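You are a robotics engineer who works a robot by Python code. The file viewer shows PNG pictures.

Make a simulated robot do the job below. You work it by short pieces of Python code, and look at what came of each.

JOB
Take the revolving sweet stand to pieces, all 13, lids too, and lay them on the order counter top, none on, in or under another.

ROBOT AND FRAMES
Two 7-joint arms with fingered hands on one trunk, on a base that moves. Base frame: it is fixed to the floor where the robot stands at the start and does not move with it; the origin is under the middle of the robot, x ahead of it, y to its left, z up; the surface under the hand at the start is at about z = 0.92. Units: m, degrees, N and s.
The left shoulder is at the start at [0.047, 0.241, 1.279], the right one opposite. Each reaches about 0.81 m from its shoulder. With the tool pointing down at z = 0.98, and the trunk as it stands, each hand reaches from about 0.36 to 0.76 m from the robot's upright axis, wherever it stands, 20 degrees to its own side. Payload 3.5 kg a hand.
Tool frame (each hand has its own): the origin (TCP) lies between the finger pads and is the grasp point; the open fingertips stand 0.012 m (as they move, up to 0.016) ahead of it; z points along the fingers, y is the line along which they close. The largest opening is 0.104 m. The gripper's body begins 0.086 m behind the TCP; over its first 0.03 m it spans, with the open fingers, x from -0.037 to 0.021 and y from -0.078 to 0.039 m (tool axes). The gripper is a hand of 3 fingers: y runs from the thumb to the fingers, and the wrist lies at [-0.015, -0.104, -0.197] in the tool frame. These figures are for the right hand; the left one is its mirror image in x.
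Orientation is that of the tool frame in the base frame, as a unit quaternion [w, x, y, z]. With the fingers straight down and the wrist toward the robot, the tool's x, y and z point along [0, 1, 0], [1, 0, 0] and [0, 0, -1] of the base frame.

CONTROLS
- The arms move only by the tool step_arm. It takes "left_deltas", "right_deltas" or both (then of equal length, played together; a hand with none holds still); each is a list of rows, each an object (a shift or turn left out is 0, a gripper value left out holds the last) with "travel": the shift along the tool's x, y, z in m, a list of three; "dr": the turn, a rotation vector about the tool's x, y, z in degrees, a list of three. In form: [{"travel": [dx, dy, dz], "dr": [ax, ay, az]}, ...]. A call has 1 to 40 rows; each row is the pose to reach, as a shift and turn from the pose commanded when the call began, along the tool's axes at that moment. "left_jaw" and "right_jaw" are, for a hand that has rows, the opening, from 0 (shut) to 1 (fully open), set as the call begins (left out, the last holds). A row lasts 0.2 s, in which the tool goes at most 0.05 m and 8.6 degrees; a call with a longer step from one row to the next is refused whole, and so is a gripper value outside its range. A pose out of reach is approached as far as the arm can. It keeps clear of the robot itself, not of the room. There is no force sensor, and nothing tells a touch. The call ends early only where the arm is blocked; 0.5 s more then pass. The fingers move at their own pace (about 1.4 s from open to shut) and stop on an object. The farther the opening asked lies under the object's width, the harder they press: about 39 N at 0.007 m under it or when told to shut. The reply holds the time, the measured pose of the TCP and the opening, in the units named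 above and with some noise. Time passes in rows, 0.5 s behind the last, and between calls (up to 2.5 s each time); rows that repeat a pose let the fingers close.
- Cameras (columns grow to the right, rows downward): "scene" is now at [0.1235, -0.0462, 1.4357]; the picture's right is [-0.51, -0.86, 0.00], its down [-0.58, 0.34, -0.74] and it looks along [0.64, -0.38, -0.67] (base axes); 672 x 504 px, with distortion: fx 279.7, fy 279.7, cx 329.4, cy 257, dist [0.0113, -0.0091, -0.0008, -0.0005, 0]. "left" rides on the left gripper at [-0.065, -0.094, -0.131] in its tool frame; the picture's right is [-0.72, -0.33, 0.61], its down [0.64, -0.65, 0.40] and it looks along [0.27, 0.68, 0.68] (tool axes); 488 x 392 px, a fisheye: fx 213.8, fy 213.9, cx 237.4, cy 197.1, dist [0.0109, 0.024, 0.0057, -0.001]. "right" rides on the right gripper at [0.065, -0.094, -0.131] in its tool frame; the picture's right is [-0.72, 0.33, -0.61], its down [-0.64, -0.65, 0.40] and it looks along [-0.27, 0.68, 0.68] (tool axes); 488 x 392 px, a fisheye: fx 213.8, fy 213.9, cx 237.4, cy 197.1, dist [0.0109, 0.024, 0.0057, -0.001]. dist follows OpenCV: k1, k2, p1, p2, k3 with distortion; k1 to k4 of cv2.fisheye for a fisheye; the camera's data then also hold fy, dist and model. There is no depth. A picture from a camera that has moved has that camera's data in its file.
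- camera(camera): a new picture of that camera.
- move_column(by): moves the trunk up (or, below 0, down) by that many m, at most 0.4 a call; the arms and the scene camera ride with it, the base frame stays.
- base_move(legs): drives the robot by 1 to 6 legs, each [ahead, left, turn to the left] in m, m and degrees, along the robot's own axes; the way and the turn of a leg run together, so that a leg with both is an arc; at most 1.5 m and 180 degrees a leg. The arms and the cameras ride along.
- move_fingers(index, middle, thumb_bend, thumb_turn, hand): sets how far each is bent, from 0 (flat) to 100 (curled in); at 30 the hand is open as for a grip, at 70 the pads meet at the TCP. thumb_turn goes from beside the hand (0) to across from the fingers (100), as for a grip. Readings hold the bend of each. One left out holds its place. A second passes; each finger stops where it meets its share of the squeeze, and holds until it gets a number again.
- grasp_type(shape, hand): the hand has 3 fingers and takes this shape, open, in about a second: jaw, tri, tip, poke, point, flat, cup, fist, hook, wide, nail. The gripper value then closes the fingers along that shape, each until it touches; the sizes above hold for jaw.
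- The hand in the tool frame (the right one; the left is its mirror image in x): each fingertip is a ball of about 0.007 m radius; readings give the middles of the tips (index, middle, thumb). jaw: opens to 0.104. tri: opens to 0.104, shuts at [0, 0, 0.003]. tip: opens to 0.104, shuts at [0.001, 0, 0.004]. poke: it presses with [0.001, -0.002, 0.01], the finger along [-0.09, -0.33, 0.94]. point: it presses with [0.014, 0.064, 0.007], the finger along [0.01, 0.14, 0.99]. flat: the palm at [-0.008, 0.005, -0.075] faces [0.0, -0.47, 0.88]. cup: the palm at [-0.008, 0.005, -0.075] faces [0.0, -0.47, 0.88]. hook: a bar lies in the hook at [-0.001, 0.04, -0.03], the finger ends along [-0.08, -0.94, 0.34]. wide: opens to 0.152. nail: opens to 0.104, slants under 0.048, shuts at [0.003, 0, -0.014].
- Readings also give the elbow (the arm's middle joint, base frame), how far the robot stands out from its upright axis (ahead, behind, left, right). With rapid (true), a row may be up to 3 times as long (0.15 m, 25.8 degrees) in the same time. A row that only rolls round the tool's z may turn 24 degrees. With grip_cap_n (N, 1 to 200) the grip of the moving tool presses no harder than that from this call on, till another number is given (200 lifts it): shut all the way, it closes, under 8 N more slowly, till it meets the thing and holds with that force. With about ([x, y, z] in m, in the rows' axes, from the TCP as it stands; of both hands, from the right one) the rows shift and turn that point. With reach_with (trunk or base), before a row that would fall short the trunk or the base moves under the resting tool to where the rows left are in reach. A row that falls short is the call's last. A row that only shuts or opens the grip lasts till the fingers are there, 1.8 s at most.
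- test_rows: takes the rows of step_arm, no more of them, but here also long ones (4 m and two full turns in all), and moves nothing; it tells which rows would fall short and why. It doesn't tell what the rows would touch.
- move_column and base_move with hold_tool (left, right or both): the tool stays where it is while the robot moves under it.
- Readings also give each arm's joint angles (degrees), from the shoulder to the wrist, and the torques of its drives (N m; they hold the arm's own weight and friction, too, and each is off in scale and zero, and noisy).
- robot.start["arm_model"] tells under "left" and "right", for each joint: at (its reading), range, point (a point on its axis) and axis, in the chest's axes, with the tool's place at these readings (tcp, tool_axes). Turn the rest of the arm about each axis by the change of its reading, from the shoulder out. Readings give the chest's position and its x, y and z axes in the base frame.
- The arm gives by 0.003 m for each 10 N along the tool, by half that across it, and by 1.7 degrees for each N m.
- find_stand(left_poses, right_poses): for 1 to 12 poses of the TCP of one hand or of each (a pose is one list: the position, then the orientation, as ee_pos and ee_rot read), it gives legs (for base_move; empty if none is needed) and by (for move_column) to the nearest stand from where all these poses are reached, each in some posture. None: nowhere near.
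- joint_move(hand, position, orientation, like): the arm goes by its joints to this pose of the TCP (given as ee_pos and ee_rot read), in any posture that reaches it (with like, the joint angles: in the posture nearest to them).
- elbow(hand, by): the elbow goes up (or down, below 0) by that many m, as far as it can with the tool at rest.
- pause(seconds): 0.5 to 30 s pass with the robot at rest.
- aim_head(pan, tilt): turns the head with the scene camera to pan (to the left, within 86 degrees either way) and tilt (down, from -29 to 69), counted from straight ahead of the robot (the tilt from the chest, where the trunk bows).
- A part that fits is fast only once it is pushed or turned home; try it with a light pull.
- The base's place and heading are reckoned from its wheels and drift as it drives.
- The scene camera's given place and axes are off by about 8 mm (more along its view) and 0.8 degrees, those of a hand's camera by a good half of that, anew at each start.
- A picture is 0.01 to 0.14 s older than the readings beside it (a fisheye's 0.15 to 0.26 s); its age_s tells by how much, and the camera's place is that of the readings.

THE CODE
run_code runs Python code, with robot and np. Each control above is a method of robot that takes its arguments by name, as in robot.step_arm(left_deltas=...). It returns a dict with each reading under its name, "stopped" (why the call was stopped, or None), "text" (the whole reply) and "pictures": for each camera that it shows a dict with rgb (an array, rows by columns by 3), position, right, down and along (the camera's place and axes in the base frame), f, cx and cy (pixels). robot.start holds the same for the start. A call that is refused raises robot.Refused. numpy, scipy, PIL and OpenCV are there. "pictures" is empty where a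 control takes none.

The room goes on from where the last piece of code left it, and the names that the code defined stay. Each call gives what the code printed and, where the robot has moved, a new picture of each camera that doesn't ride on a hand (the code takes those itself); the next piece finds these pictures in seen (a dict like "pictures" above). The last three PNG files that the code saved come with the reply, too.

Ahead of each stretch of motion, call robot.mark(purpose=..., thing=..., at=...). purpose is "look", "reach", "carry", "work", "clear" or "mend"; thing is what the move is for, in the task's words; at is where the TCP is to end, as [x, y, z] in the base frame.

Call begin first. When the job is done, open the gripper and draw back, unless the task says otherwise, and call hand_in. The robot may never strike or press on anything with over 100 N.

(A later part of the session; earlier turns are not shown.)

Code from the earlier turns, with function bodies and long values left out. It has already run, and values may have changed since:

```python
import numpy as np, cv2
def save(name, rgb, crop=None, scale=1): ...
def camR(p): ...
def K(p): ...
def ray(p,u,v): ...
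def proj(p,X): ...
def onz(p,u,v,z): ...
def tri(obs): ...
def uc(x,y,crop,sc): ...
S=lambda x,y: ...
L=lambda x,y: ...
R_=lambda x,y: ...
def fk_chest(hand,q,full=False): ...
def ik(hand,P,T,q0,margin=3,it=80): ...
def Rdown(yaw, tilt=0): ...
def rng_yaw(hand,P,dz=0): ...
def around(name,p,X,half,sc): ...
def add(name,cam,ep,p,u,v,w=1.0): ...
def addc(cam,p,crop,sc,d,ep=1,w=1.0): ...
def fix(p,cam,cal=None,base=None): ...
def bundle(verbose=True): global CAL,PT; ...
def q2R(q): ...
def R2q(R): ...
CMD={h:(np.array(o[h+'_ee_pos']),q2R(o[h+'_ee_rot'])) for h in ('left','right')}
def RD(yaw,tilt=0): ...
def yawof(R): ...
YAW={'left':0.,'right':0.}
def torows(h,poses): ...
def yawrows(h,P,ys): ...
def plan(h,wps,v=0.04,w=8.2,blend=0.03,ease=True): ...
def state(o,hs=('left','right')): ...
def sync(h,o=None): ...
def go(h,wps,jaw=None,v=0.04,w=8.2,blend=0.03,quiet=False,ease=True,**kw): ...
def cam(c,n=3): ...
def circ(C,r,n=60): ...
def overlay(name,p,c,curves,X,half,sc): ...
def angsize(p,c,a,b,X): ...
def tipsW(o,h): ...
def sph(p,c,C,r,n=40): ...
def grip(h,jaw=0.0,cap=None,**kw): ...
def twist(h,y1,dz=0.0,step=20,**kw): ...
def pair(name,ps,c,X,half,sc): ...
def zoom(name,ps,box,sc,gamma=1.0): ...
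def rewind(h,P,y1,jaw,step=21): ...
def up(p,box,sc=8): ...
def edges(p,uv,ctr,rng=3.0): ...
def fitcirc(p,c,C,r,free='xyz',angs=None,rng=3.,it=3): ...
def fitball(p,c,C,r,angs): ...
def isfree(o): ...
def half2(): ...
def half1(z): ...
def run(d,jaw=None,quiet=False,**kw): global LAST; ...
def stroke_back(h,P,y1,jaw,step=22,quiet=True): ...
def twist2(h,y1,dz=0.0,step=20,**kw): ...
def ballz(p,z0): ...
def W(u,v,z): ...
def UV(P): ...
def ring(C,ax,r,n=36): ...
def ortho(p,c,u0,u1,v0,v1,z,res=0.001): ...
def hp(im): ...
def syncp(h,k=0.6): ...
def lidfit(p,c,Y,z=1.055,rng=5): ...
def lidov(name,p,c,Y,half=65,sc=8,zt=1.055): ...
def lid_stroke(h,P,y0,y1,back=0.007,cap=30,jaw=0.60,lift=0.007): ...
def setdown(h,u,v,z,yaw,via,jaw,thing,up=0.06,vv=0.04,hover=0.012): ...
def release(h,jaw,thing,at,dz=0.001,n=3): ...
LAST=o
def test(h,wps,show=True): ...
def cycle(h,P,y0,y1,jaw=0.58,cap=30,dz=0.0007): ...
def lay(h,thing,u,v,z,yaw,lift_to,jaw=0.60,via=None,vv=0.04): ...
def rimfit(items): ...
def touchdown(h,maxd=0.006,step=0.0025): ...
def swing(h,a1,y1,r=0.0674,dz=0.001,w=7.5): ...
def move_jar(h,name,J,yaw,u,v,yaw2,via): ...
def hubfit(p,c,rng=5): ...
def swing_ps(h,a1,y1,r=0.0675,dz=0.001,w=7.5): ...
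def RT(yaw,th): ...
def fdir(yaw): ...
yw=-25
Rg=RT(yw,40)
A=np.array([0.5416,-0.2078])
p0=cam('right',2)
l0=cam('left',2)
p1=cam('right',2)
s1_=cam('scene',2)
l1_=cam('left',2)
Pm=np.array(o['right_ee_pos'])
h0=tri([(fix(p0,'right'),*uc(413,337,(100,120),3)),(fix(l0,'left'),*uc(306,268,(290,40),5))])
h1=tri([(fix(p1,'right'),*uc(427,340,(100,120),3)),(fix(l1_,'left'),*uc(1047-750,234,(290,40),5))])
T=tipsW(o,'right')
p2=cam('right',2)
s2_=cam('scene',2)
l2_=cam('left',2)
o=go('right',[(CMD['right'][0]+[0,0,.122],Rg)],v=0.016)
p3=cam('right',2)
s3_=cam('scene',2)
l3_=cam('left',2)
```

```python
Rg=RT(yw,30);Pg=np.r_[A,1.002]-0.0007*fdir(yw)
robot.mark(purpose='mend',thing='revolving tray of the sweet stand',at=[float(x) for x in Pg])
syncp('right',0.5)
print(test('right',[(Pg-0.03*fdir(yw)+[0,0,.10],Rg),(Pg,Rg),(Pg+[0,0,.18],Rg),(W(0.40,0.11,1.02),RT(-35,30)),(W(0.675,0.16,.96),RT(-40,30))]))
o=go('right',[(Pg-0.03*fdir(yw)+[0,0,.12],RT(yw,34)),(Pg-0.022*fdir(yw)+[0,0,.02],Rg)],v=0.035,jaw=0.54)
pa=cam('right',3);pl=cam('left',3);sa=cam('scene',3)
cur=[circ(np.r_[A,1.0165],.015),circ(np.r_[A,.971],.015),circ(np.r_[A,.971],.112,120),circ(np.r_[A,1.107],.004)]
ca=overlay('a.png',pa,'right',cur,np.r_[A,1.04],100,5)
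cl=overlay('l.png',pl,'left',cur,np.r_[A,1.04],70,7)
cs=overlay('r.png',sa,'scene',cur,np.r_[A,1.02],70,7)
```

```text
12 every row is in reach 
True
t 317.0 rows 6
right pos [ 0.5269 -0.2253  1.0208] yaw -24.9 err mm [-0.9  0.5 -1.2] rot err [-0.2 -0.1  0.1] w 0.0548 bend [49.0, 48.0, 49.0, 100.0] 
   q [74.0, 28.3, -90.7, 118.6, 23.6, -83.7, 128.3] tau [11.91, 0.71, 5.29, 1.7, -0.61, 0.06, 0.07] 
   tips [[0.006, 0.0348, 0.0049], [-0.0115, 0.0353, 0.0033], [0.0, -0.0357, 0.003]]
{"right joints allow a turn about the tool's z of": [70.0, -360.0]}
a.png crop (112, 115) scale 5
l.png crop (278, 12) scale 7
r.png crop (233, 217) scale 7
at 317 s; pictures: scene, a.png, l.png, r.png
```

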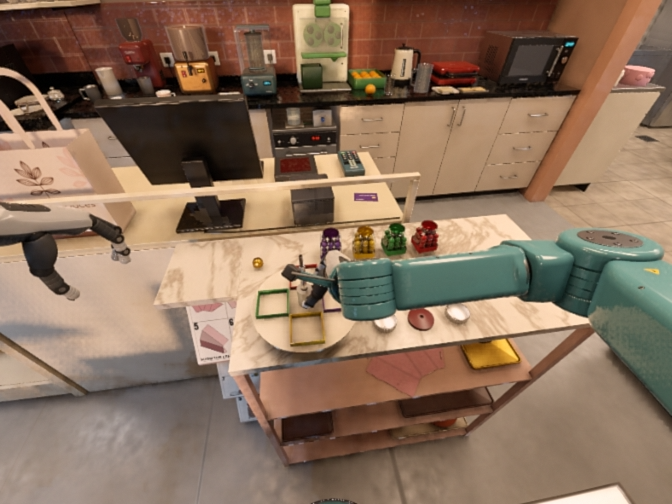

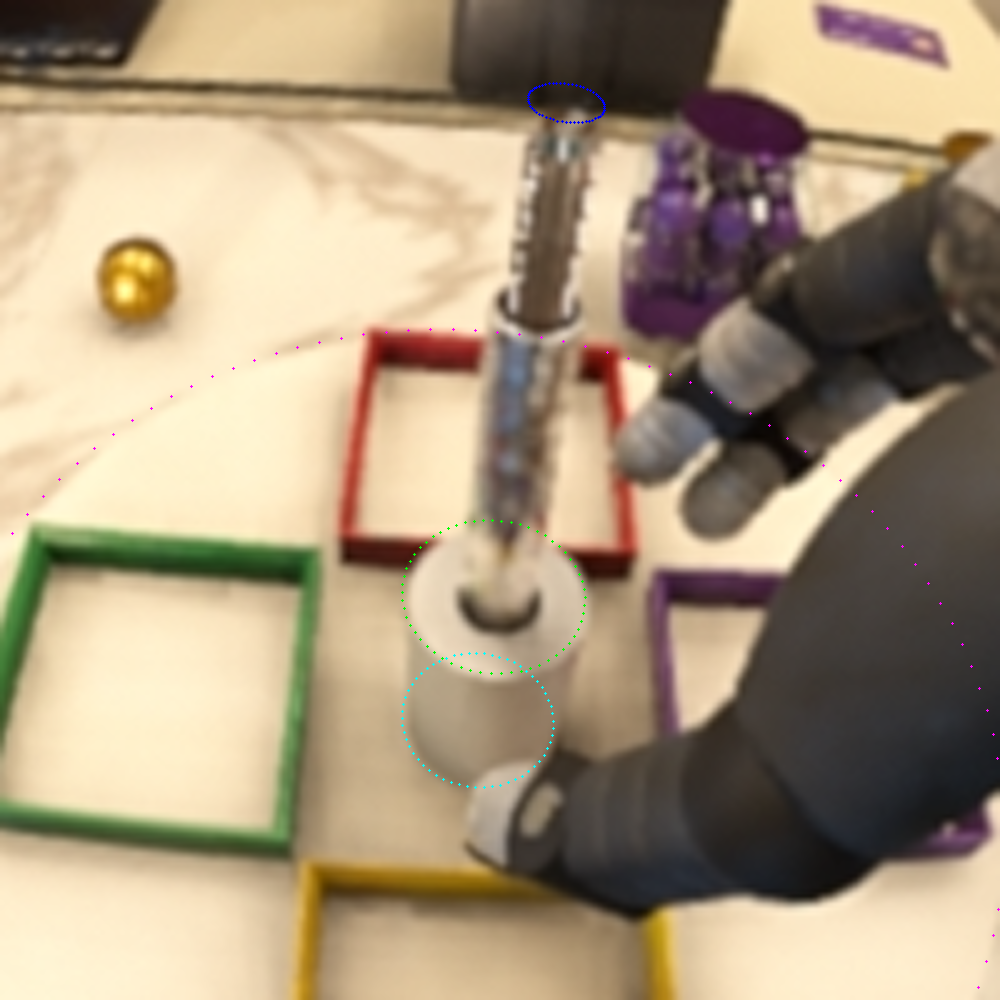

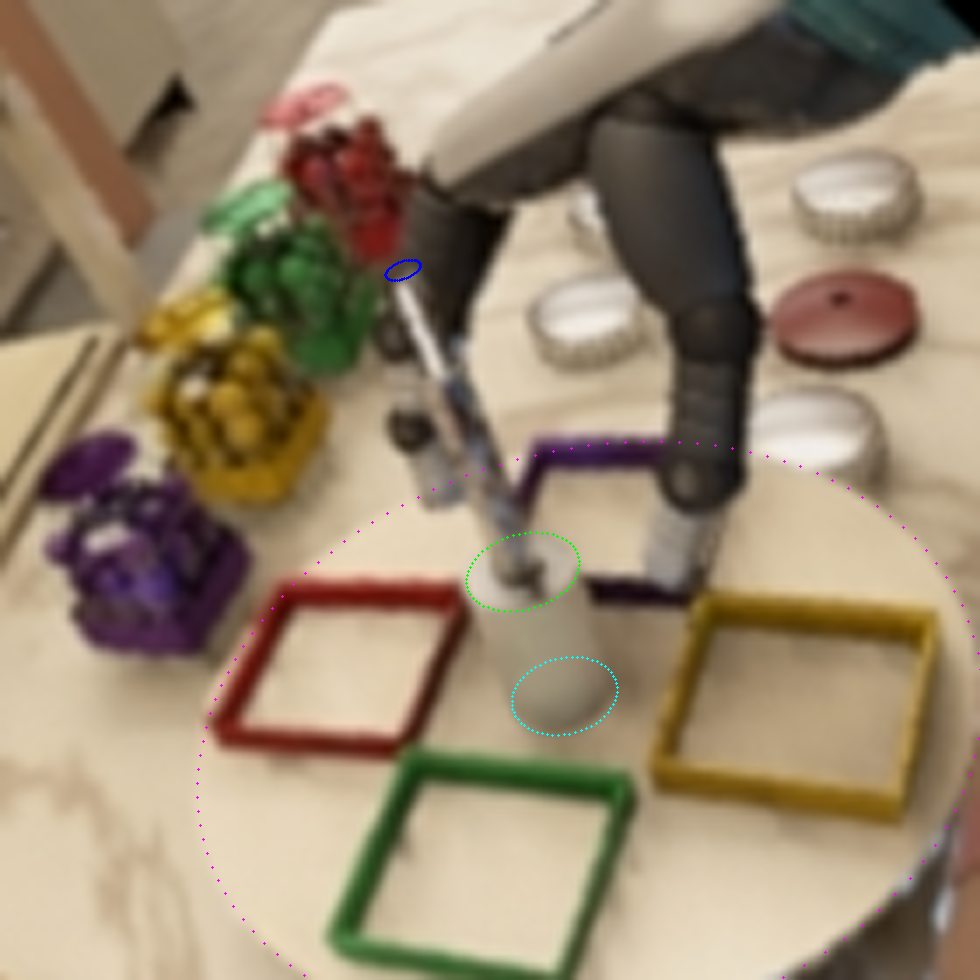

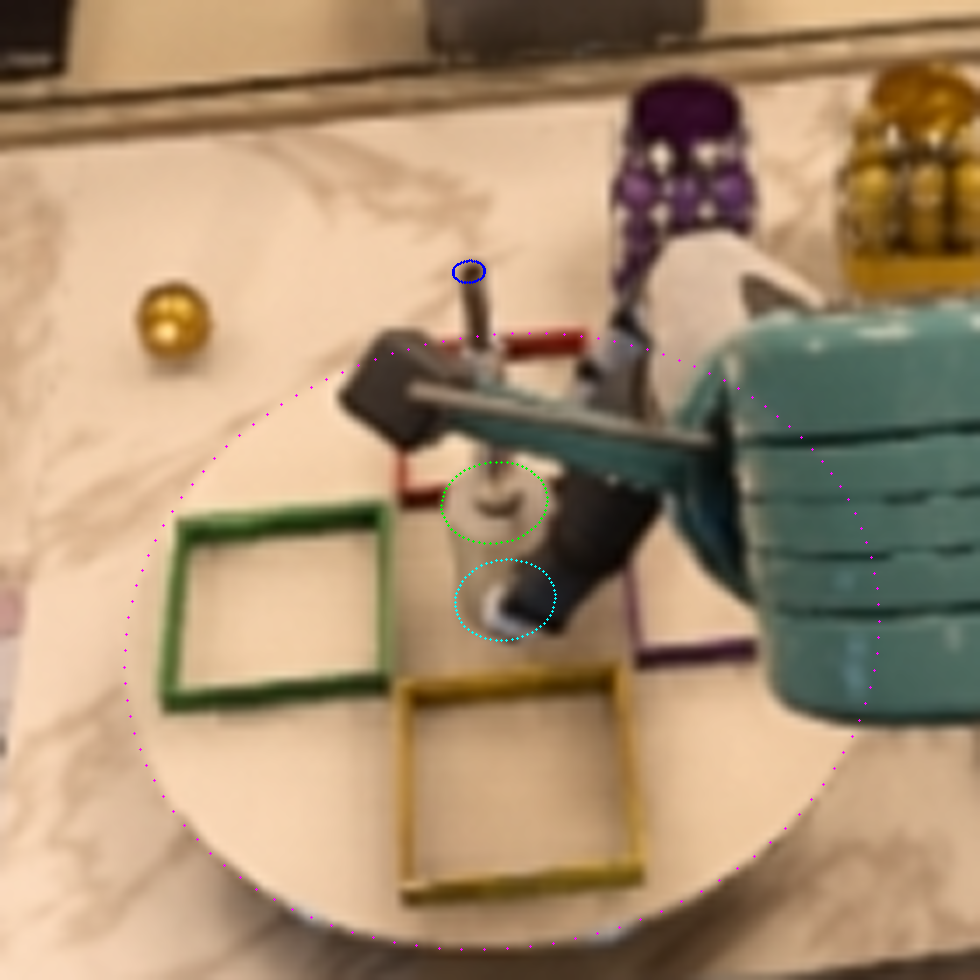

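```python
A=np.array([0.5413,-0.2084]);Pg=np.r_[A,1.002]-0.001*fdir(yw)
o=go('right',[(Pg,Rg)],v=0.011,jaw=0.42)
pa=cam('right',3);pl=cam('left',3)
Pm=np.array(o['right_ee_pos']);d=np.r_[A,Pm[2]]-Pm;print('axis f',d@fdir(yw),'y',d@Rg[:,1])
T=tipsW(o,'right');print('tips f',[(round((t-np.r_[A,0])@fdir(yw),4),round(t[2],4)) for t in T])
cur=[circ(np.r_[A,1.0165],.015),circ(np.r_[A,.971],.015)]
ca=overlay('a.png',pa,'right',cur+[sph(pa,'right',t,.007) for t in T],np.r_[A,1.02],75,7)
cl=overlay('l.png',pl,'left',cur+[sph(pl,'left',t,.007,16) for t in T],np.r_[A,1.04],50,10)
```

```text
t 318.2 rows 4
right pos [ 0.5405 -0.2089  1.0019] yaw -24.8 err mm [-0.2  0.3 -0.1] rot err [-0.  -0.2  0.2] w 0.0409 bend [54.0, 53.0, 54.0, 100.0] 
   q [72.1, 24.2, -91.4, 112.8, 21.5, -81.9, 128.3] tau [11.78, -0.06, 4.82, 1.64, -0.73, 0.08, 0.13] 
   tips [[0.0058, 0.0278, 0.004], [-0.0107, 0.0289, 0.0044], [-0.0004, -0.0298, 0.003]]
{"right joints allow a turn about the tool's z of": [80.0, -360.0]}
axis f 0.0008836858133526084 y 0.00033030195772864565
tips f [(np.float64(0.0062), np.float64(1.0014)), (np.float64(-0.0078), np.float64(0.9928)), (np.float64(0.0002), np.float64(0.999))]
a.png crop (164, 150) scale 7
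l.png crop (298, 32) scale 10
at 318 s; pictures: scene, a.png, l.png
```

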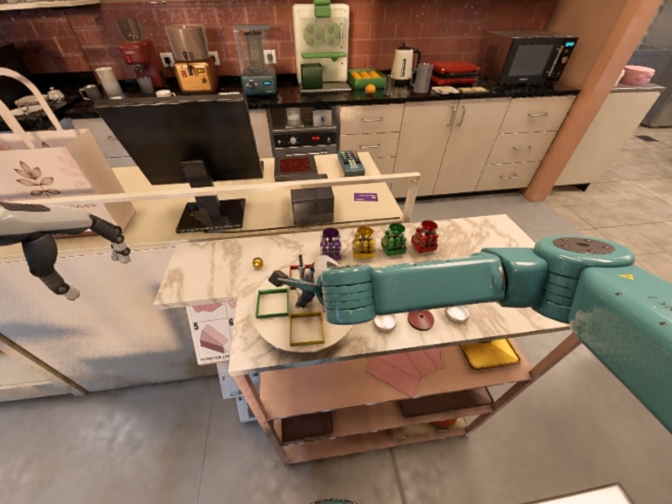

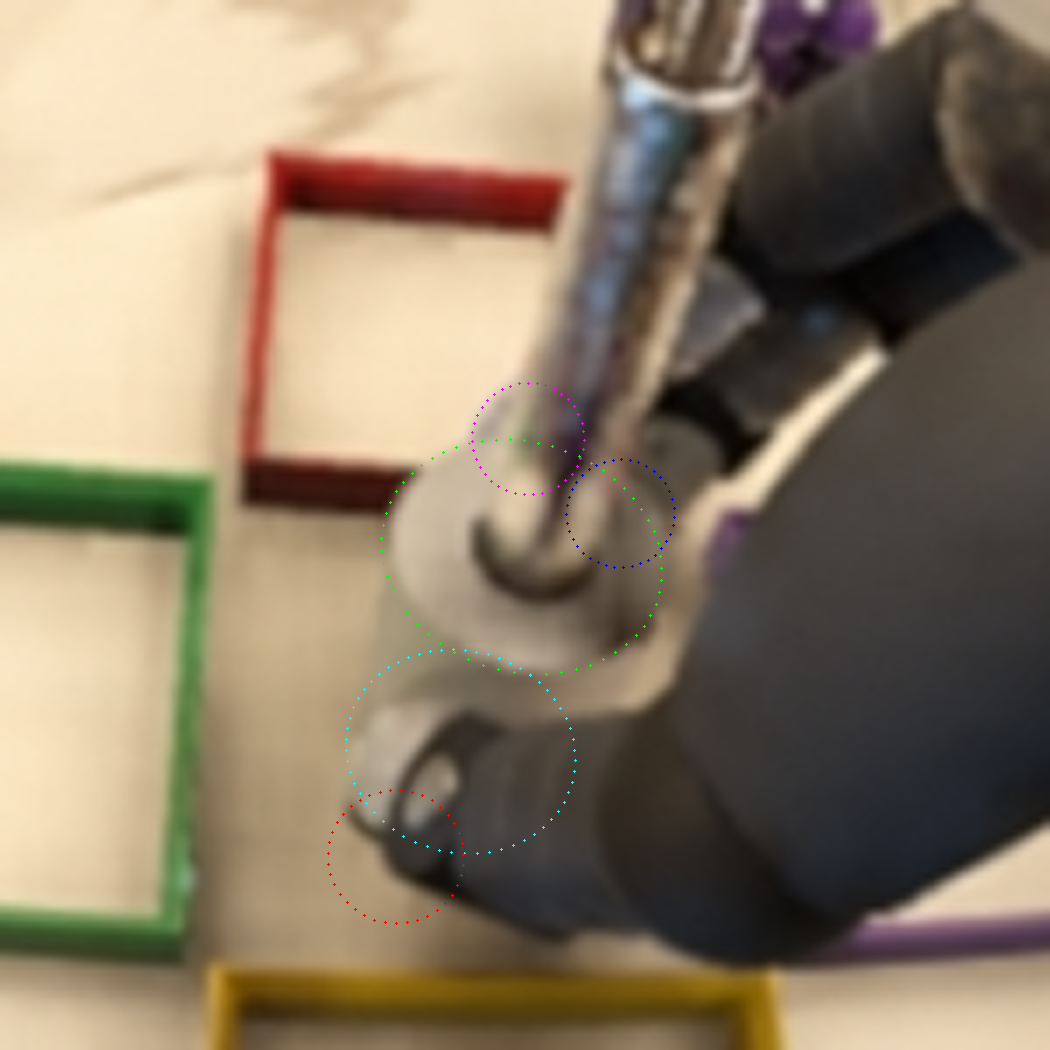

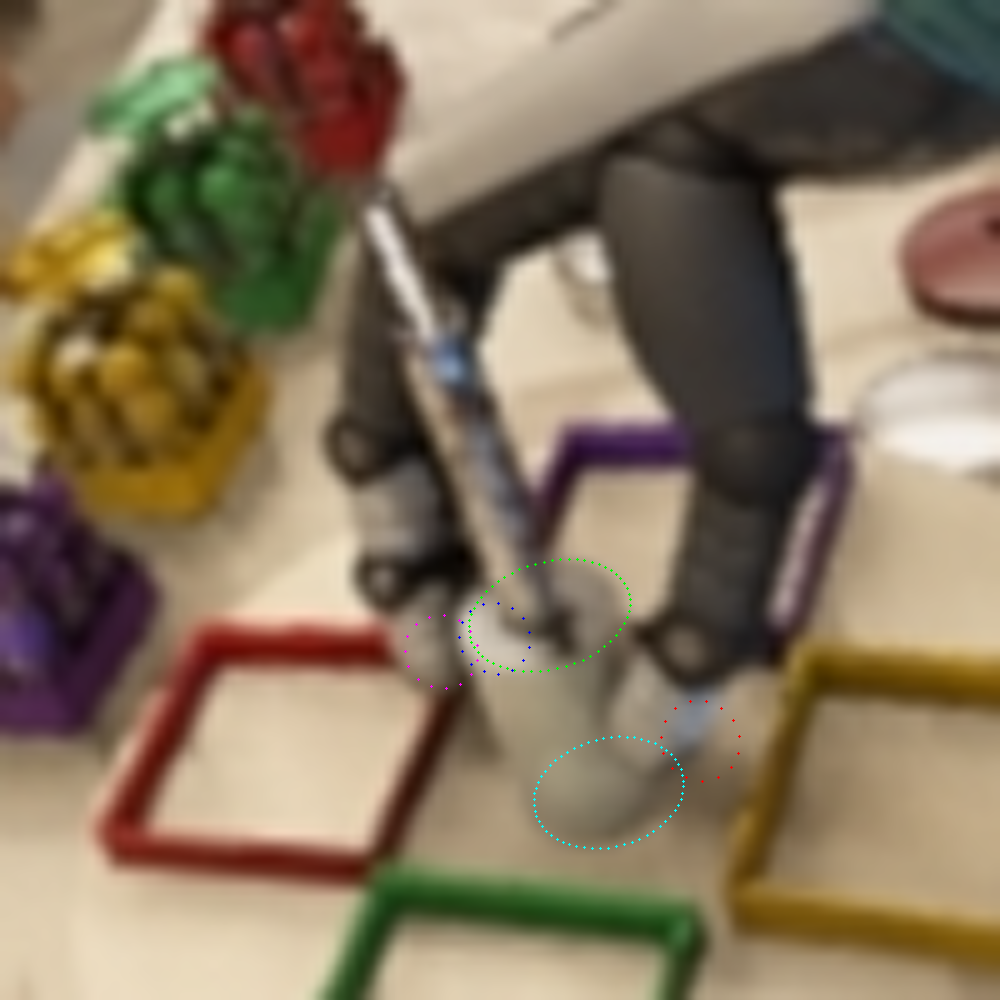

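```python
o=grip('right',0,200)
p0=cam('right',2);l0=cam('left',2)
o=go('right',[(CMD['right'][0]+[0,0,.022],Rg)],v=0.007)
p1=cam('right',2);l1_=cam('left',2)
zoom('a.png',[p0,p1],(130,130,330,330),4,0.8)
zoom('r.png',[l0,l1_],(280,10,440,170),5,0.8)
```

```text
t 319.7 rows 1
right pos [ 0.542  -0.2054  1.0003] yaw -24.7 err mm [ 1.3  3.8 -1.7] rot err [-0.1 -0.2  0.3] w 0.0185 bend [66.0, 62.0, 60.0, 100.0] 
   q [72.1, 23.9, -91.4, 112.4, 21.3, -81.7, 128.3] tau [11.79, 1.85, 3.94, 1.39, -0.19, -1.04, -0.03] 
   tips [[0.0072, 0.0129, 0.0025], [-0.0122, 0.0179, 0.0027], [0.0019, -0.0183, 0.002]]
{"right joints allow a turn about the tool's z of": [80.0, -360.0]}
t 320.8 rows 5
right pos [ 0.5428 -0.2063  1.0193] yaw -24.5 err mm [ 2.1  2.9 -4.7] rot err [-0.1  0.2  0.5] w 0.0177 bend [66.0, 62.0, 60.0, 100.0] 
   q [73.5, 24.0, -89.6, 113.8, 23.9, -83.7, 127.1] tau [15.19, 2.19, 6.57, 1.89, -0.9, -1.21, 0.09] 
   tips [[0.0072, 0.0129, 0.0025], [-0.012, 0.0181, 0.0035], [0.0019, -0.0183, 0.002]]
{"right joints allow a turn about the tool's z of": [80.0, -360.0]}
at 321 s; pictures: scene, a.png, r.png
```

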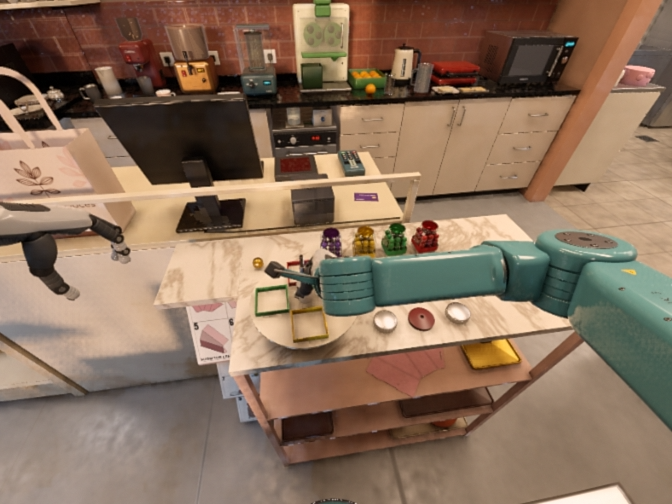

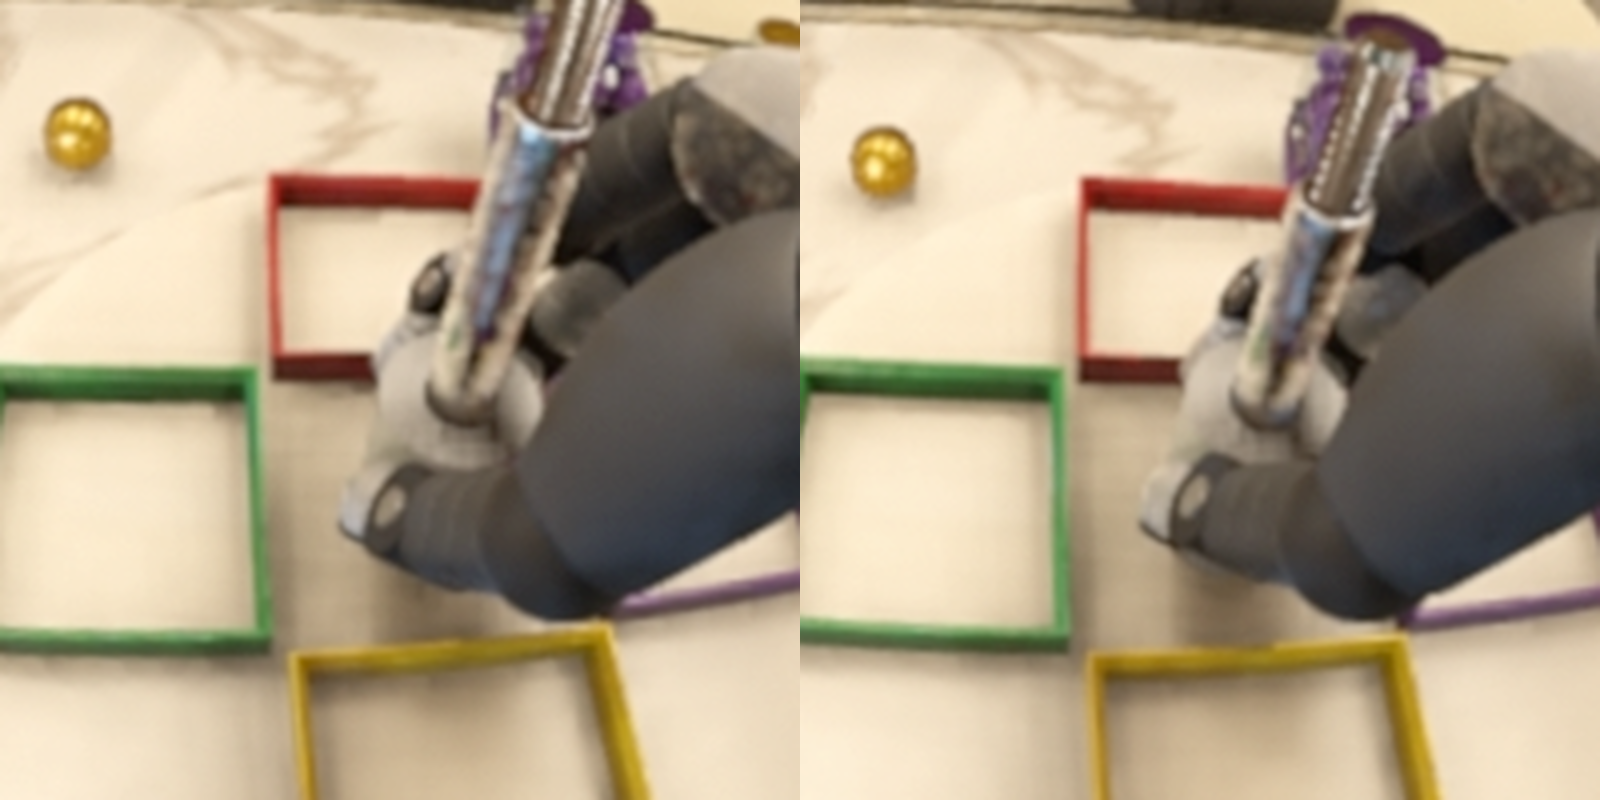

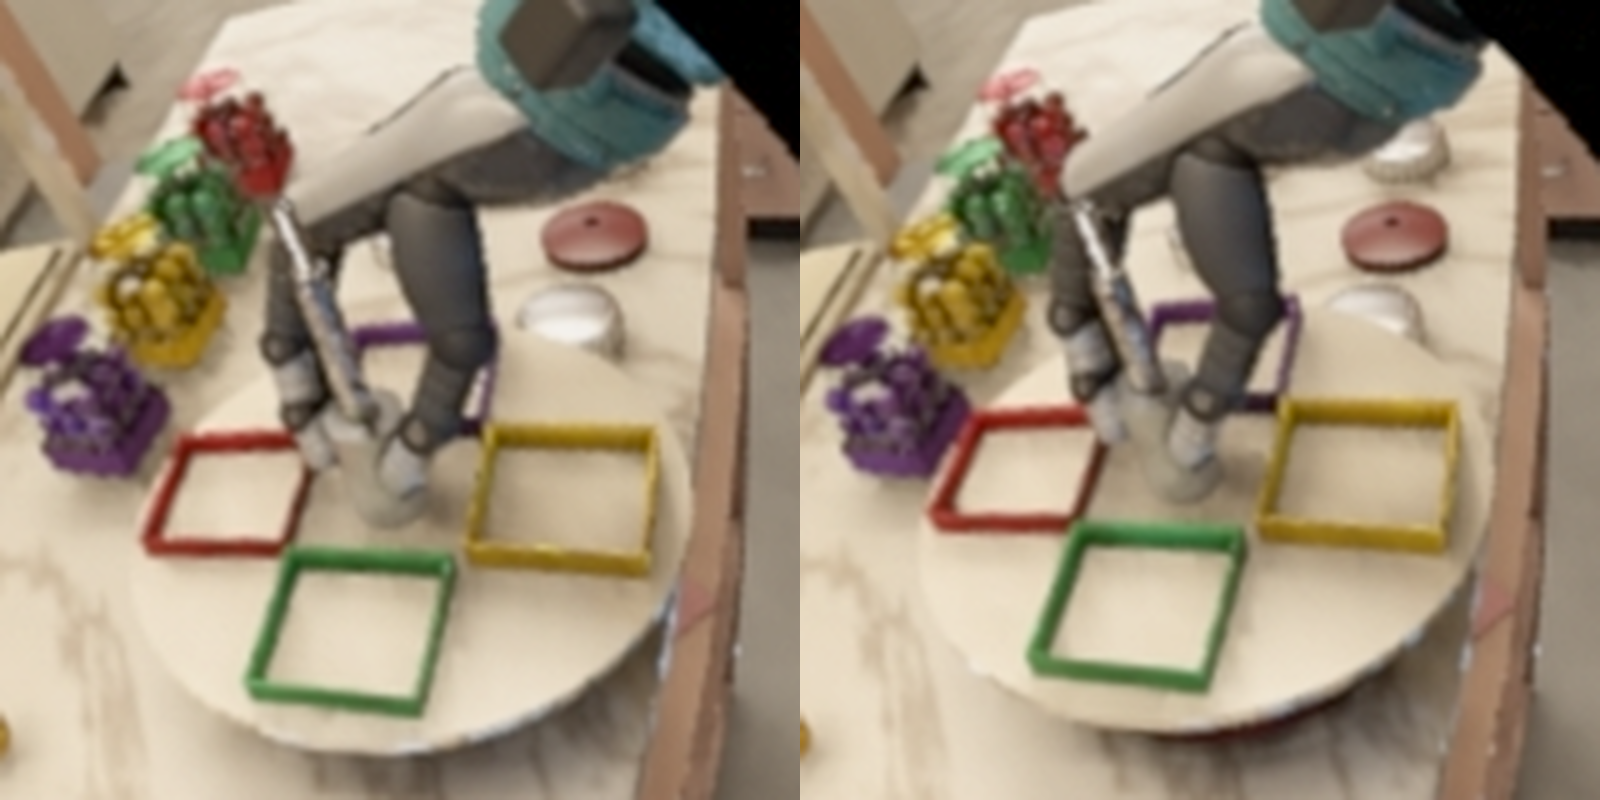

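```python
import inspect
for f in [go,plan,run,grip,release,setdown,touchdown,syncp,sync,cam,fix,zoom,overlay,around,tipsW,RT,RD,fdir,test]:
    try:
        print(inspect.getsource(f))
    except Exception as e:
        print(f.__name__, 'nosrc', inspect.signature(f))
ps=cam('scene','s.png'); pl=cam('left','l.png'); pr=cam('right','r.png')
print(CMD, YAW)
print(LAST['text'])
```

```text
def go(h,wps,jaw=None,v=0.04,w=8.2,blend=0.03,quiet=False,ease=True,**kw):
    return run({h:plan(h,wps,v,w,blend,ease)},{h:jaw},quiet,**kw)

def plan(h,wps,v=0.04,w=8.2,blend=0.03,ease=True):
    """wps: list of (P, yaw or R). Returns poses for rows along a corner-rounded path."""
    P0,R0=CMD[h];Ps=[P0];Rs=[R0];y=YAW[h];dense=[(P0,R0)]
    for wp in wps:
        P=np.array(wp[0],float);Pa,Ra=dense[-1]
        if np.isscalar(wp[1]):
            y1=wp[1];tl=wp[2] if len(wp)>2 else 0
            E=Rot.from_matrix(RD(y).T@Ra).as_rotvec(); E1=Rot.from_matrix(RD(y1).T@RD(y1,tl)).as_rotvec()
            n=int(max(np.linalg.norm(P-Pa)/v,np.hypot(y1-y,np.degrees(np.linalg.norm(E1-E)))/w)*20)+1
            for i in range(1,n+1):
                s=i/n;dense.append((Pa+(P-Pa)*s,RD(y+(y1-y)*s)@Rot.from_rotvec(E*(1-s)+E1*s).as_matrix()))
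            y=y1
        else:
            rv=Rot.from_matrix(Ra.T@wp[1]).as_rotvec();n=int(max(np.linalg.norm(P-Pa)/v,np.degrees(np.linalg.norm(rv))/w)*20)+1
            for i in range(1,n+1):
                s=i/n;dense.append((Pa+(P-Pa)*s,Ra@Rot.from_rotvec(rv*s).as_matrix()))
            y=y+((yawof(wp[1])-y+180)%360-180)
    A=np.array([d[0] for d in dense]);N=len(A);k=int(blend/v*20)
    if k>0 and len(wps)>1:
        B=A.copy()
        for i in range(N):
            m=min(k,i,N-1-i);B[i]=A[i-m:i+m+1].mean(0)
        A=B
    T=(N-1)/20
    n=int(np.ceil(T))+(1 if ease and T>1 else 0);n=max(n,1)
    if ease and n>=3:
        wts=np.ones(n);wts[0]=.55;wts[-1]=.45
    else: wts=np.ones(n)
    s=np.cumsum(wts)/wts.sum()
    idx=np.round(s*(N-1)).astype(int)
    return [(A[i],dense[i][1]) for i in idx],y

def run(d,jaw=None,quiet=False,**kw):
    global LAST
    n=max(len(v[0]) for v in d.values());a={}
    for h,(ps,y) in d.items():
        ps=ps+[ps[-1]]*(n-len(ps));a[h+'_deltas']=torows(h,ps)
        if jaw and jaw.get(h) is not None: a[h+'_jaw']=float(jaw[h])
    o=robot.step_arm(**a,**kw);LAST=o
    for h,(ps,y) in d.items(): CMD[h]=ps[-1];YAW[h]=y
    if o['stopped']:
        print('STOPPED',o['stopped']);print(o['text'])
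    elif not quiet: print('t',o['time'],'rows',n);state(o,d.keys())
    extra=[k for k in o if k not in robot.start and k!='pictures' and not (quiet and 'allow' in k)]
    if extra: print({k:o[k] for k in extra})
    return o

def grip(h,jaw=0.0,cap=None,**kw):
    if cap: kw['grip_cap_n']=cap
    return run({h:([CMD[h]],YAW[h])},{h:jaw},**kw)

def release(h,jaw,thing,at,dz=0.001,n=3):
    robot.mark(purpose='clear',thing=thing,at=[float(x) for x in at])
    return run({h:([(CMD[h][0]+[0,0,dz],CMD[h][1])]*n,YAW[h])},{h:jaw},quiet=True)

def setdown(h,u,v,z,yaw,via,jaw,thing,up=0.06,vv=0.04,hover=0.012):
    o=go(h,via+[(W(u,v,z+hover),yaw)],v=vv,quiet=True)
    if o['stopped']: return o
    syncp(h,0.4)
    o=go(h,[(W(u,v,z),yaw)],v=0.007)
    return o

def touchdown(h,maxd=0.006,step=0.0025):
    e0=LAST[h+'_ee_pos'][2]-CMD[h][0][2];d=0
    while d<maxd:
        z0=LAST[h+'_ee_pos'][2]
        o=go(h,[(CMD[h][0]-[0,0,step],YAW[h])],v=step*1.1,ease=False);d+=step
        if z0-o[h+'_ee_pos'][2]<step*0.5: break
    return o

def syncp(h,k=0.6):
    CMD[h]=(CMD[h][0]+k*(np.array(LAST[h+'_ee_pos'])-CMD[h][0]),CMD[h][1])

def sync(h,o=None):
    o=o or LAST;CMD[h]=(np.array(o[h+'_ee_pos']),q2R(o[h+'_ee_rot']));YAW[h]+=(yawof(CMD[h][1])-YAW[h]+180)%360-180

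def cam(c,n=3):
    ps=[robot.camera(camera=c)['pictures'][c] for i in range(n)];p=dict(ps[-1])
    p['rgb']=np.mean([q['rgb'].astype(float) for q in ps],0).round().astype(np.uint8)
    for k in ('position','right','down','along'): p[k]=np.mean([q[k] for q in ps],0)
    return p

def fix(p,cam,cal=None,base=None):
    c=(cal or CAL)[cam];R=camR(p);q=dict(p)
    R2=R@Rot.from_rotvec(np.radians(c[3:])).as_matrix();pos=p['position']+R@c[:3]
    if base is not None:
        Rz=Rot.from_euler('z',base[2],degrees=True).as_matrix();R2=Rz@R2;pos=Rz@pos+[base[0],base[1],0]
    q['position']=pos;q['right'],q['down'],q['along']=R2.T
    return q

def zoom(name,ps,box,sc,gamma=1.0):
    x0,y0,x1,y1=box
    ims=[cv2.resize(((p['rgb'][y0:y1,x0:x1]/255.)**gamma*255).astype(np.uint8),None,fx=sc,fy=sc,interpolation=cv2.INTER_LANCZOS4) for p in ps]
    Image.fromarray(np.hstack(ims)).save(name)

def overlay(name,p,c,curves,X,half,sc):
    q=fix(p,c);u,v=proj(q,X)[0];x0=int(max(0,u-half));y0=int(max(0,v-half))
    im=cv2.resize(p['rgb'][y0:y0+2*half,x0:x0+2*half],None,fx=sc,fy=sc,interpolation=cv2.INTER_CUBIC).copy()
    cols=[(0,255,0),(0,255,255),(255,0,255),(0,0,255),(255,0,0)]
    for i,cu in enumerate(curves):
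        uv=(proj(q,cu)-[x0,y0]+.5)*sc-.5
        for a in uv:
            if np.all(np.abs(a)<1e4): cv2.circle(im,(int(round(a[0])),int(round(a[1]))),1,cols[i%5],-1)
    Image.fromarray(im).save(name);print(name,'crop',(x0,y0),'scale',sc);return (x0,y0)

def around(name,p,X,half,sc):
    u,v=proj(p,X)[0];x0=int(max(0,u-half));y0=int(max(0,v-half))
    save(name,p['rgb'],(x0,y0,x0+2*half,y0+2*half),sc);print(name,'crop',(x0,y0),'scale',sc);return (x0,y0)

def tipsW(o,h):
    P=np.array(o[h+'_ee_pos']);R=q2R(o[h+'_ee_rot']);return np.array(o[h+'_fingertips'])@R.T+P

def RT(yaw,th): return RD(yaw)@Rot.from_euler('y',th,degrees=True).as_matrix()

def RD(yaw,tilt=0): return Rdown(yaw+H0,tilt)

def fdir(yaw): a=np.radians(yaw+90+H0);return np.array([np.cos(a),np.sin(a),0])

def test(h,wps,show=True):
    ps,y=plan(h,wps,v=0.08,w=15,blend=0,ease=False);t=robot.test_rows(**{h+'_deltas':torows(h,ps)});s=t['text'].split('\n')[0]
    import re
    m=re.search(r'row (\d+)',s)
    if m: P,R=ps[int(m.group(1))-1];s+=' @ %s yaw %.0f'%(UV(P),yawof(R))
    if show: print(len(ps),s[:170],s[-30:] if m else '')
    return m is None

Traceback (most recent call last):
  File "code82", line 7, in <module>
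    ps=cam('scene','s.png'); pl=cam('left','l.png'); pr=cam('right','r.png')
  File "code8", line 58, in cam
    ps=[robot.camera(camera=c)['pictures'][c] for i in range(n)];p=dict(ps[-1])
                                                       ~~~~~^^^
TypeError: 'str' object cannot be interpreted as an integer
at 321 s; pictures: none, as the robot has not moved
```

```python
ps=cam('scene'); pl=cam('left'); pr=cam('right')
Pt=np.array([A[0],A[1],1.0])
around('s.png',fix(ps,'scene'),Pt,110,4)
around('l.png',fix(pl,'left'),Pt,130,4)
save('r.png',pr['rgb'],(0,0,488,392),2)
print(CMD, YAW)
print(LAST['text'])
```

```text
s.png crop (194, 183) scale 4
l.png crop (223, 0) scale 4
{'left': (array([0.57334227, 0.09023067, 1.14      ]), array([[ 0.67559021,  0.73727734,  0.        ],
       [ 0.73727734, -0.67559021,  0.        ],
       [ 0.        ,  0.        , -1.        ]])), 'right': (array([ 0.54069124, -0.20919335,  1.024     ]), array([[ 5.27202862e-01,  7.93353340e-01,  3.04380715e-01],
       [ 6.87064147e-01, -6.08761429e-01,  3.96676670e-01],
       [ 5.00000000e-01,  5.72238952e-17, -8.66025404e-01]]))} {'left': -30, 'right': np.float64(-25.0)}
time: 320.8
left_ee_pos: [0.5732, 0.0921, 1.1405]
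left_ee_rot: [0.0, 0.916, 0.401, -0.002]
left_width: 0.0621
left_shape: jaw
left_bend: [46.0, 46.0, 46.0, 99.0]
left_fingertips: [[-0.0051, 0.0378, 0.0037], [0.0103, 0.0378, 0.0037], [-0.0002, -0.0386, 0.0029]]
left_joint angles: [79.1, 74.8, -63.5, 118.1, 84.3, -66.5, 13.4]
left_joint torques: [10.11, 1.43, 4.26, -0.01, -0.08, 1.01, 0.03]
left_elbow: [0.3284, 0.3789, 1.2748]
right_ee_pos: [0.5428, -0.2063, 1.0193]
right_ee_rot: [-0.115, 0.865, 0.431, 0.23]
right_width: 0.0177
right_shape: jaw
right_bend: [66.0, 62.0, 60.0, 100.0]
right_fingertips: [[0.0072, 0.0129, 0.0025], [-0.012, 0.0181, 0.0035], [0.0019, -0.0183, 0.002]]
right_joint angles: [73.5, 24.0, -89.6, 113.8, 23.9, -83.7, 127.1]
right_joint torques: [15.19, 2.19, 6.57, 1.89, -0.9, -1.21, 0.09]
right_elbow: [0.301, -0.4984, 1.1911]
right joints allow a turn about the tool's z of: [80.0, -360.0]
trunk travel left (down, up): [-0.387, 0.367]
robot x, y, heading: [0.0676, -0.0997, -12.3]
stands out: [0.529, 0.24, 0.596, 0.389]
chest position: [0.0954, -0.1039, 1.2922]
chest axes: [[0.9737, -0.2172, -0.0693], [0.2176, 0.976, -0.001], [0.0679, -0.0141, 0.9976]]
head pan, tilt: [-8.0, 45.0]
at 321 s; pictures: s.png, l.png, r.png
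```

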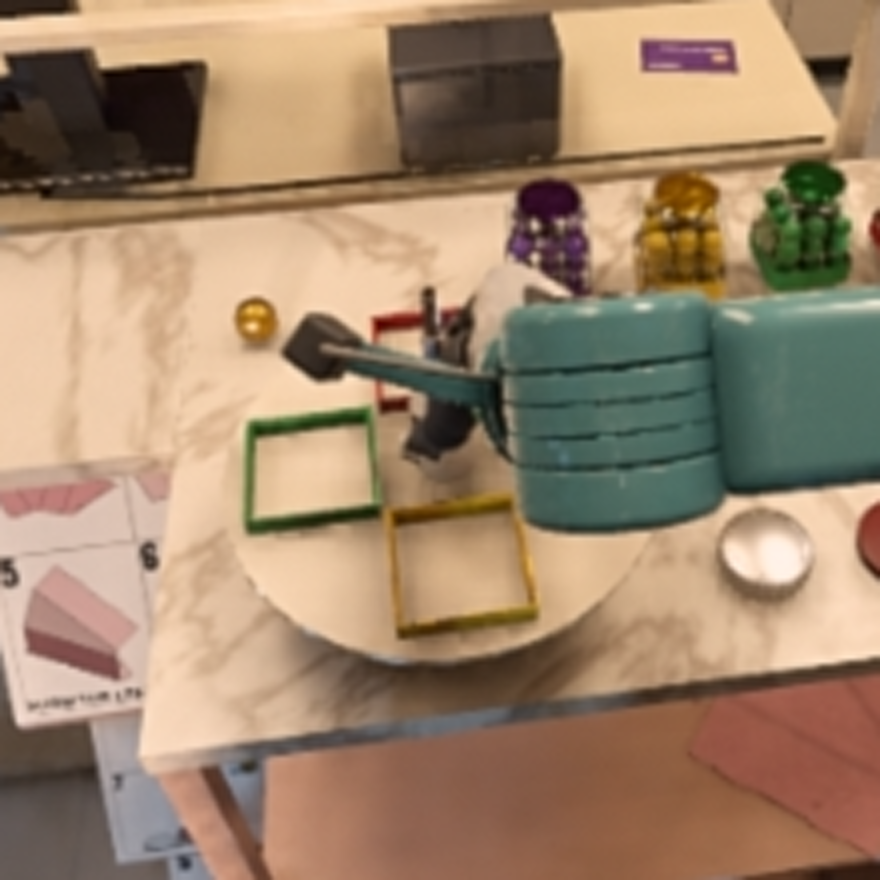

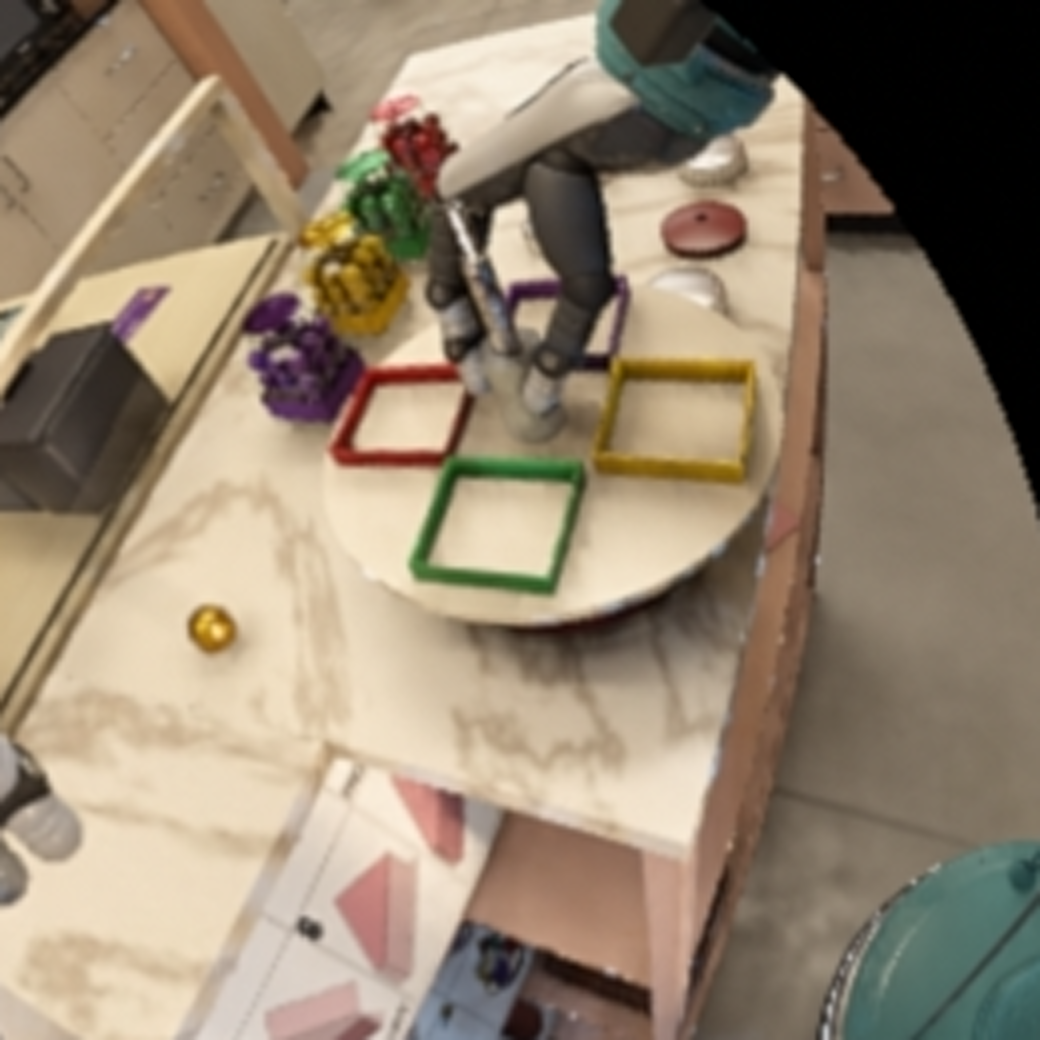

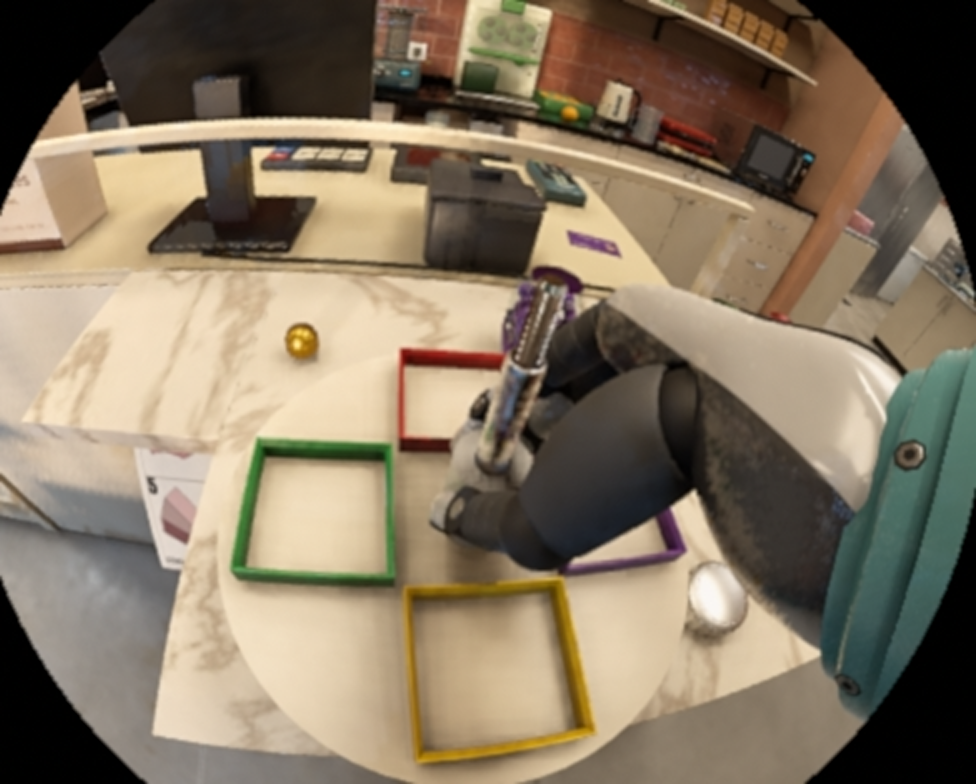

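```python
T=tipsW(LAST,'right');print(T)
def line(A,z0,z1,n=12): return np.array([[A[0],A[1],z] for z in np.linspace(z0,z1,n)])
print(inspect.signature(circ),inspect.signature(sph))
dz=0.0153
cur=[line(A,1.03,1.107),circ(np.array([A[0],A[1],1.0165+dz]),0.015),circ(np.array([A[0],A[1],0.971+dz]),0.015),T]
overlay('l.png',pl,'left',cur,np.array([A[0],A[1],1.045]),45,11)
overlay('r.png',pr,'right',cur,np.array([A[0],A[1],1.06]),80,6)
```

```text
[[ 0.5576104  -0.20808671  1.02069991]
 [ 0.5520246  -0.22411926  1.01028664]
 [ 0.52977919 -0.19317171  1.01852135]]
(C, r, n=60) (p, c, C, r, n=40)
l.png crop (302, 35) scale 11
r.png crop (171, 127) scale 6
at 321 s; pictures: l.png, r.png
```

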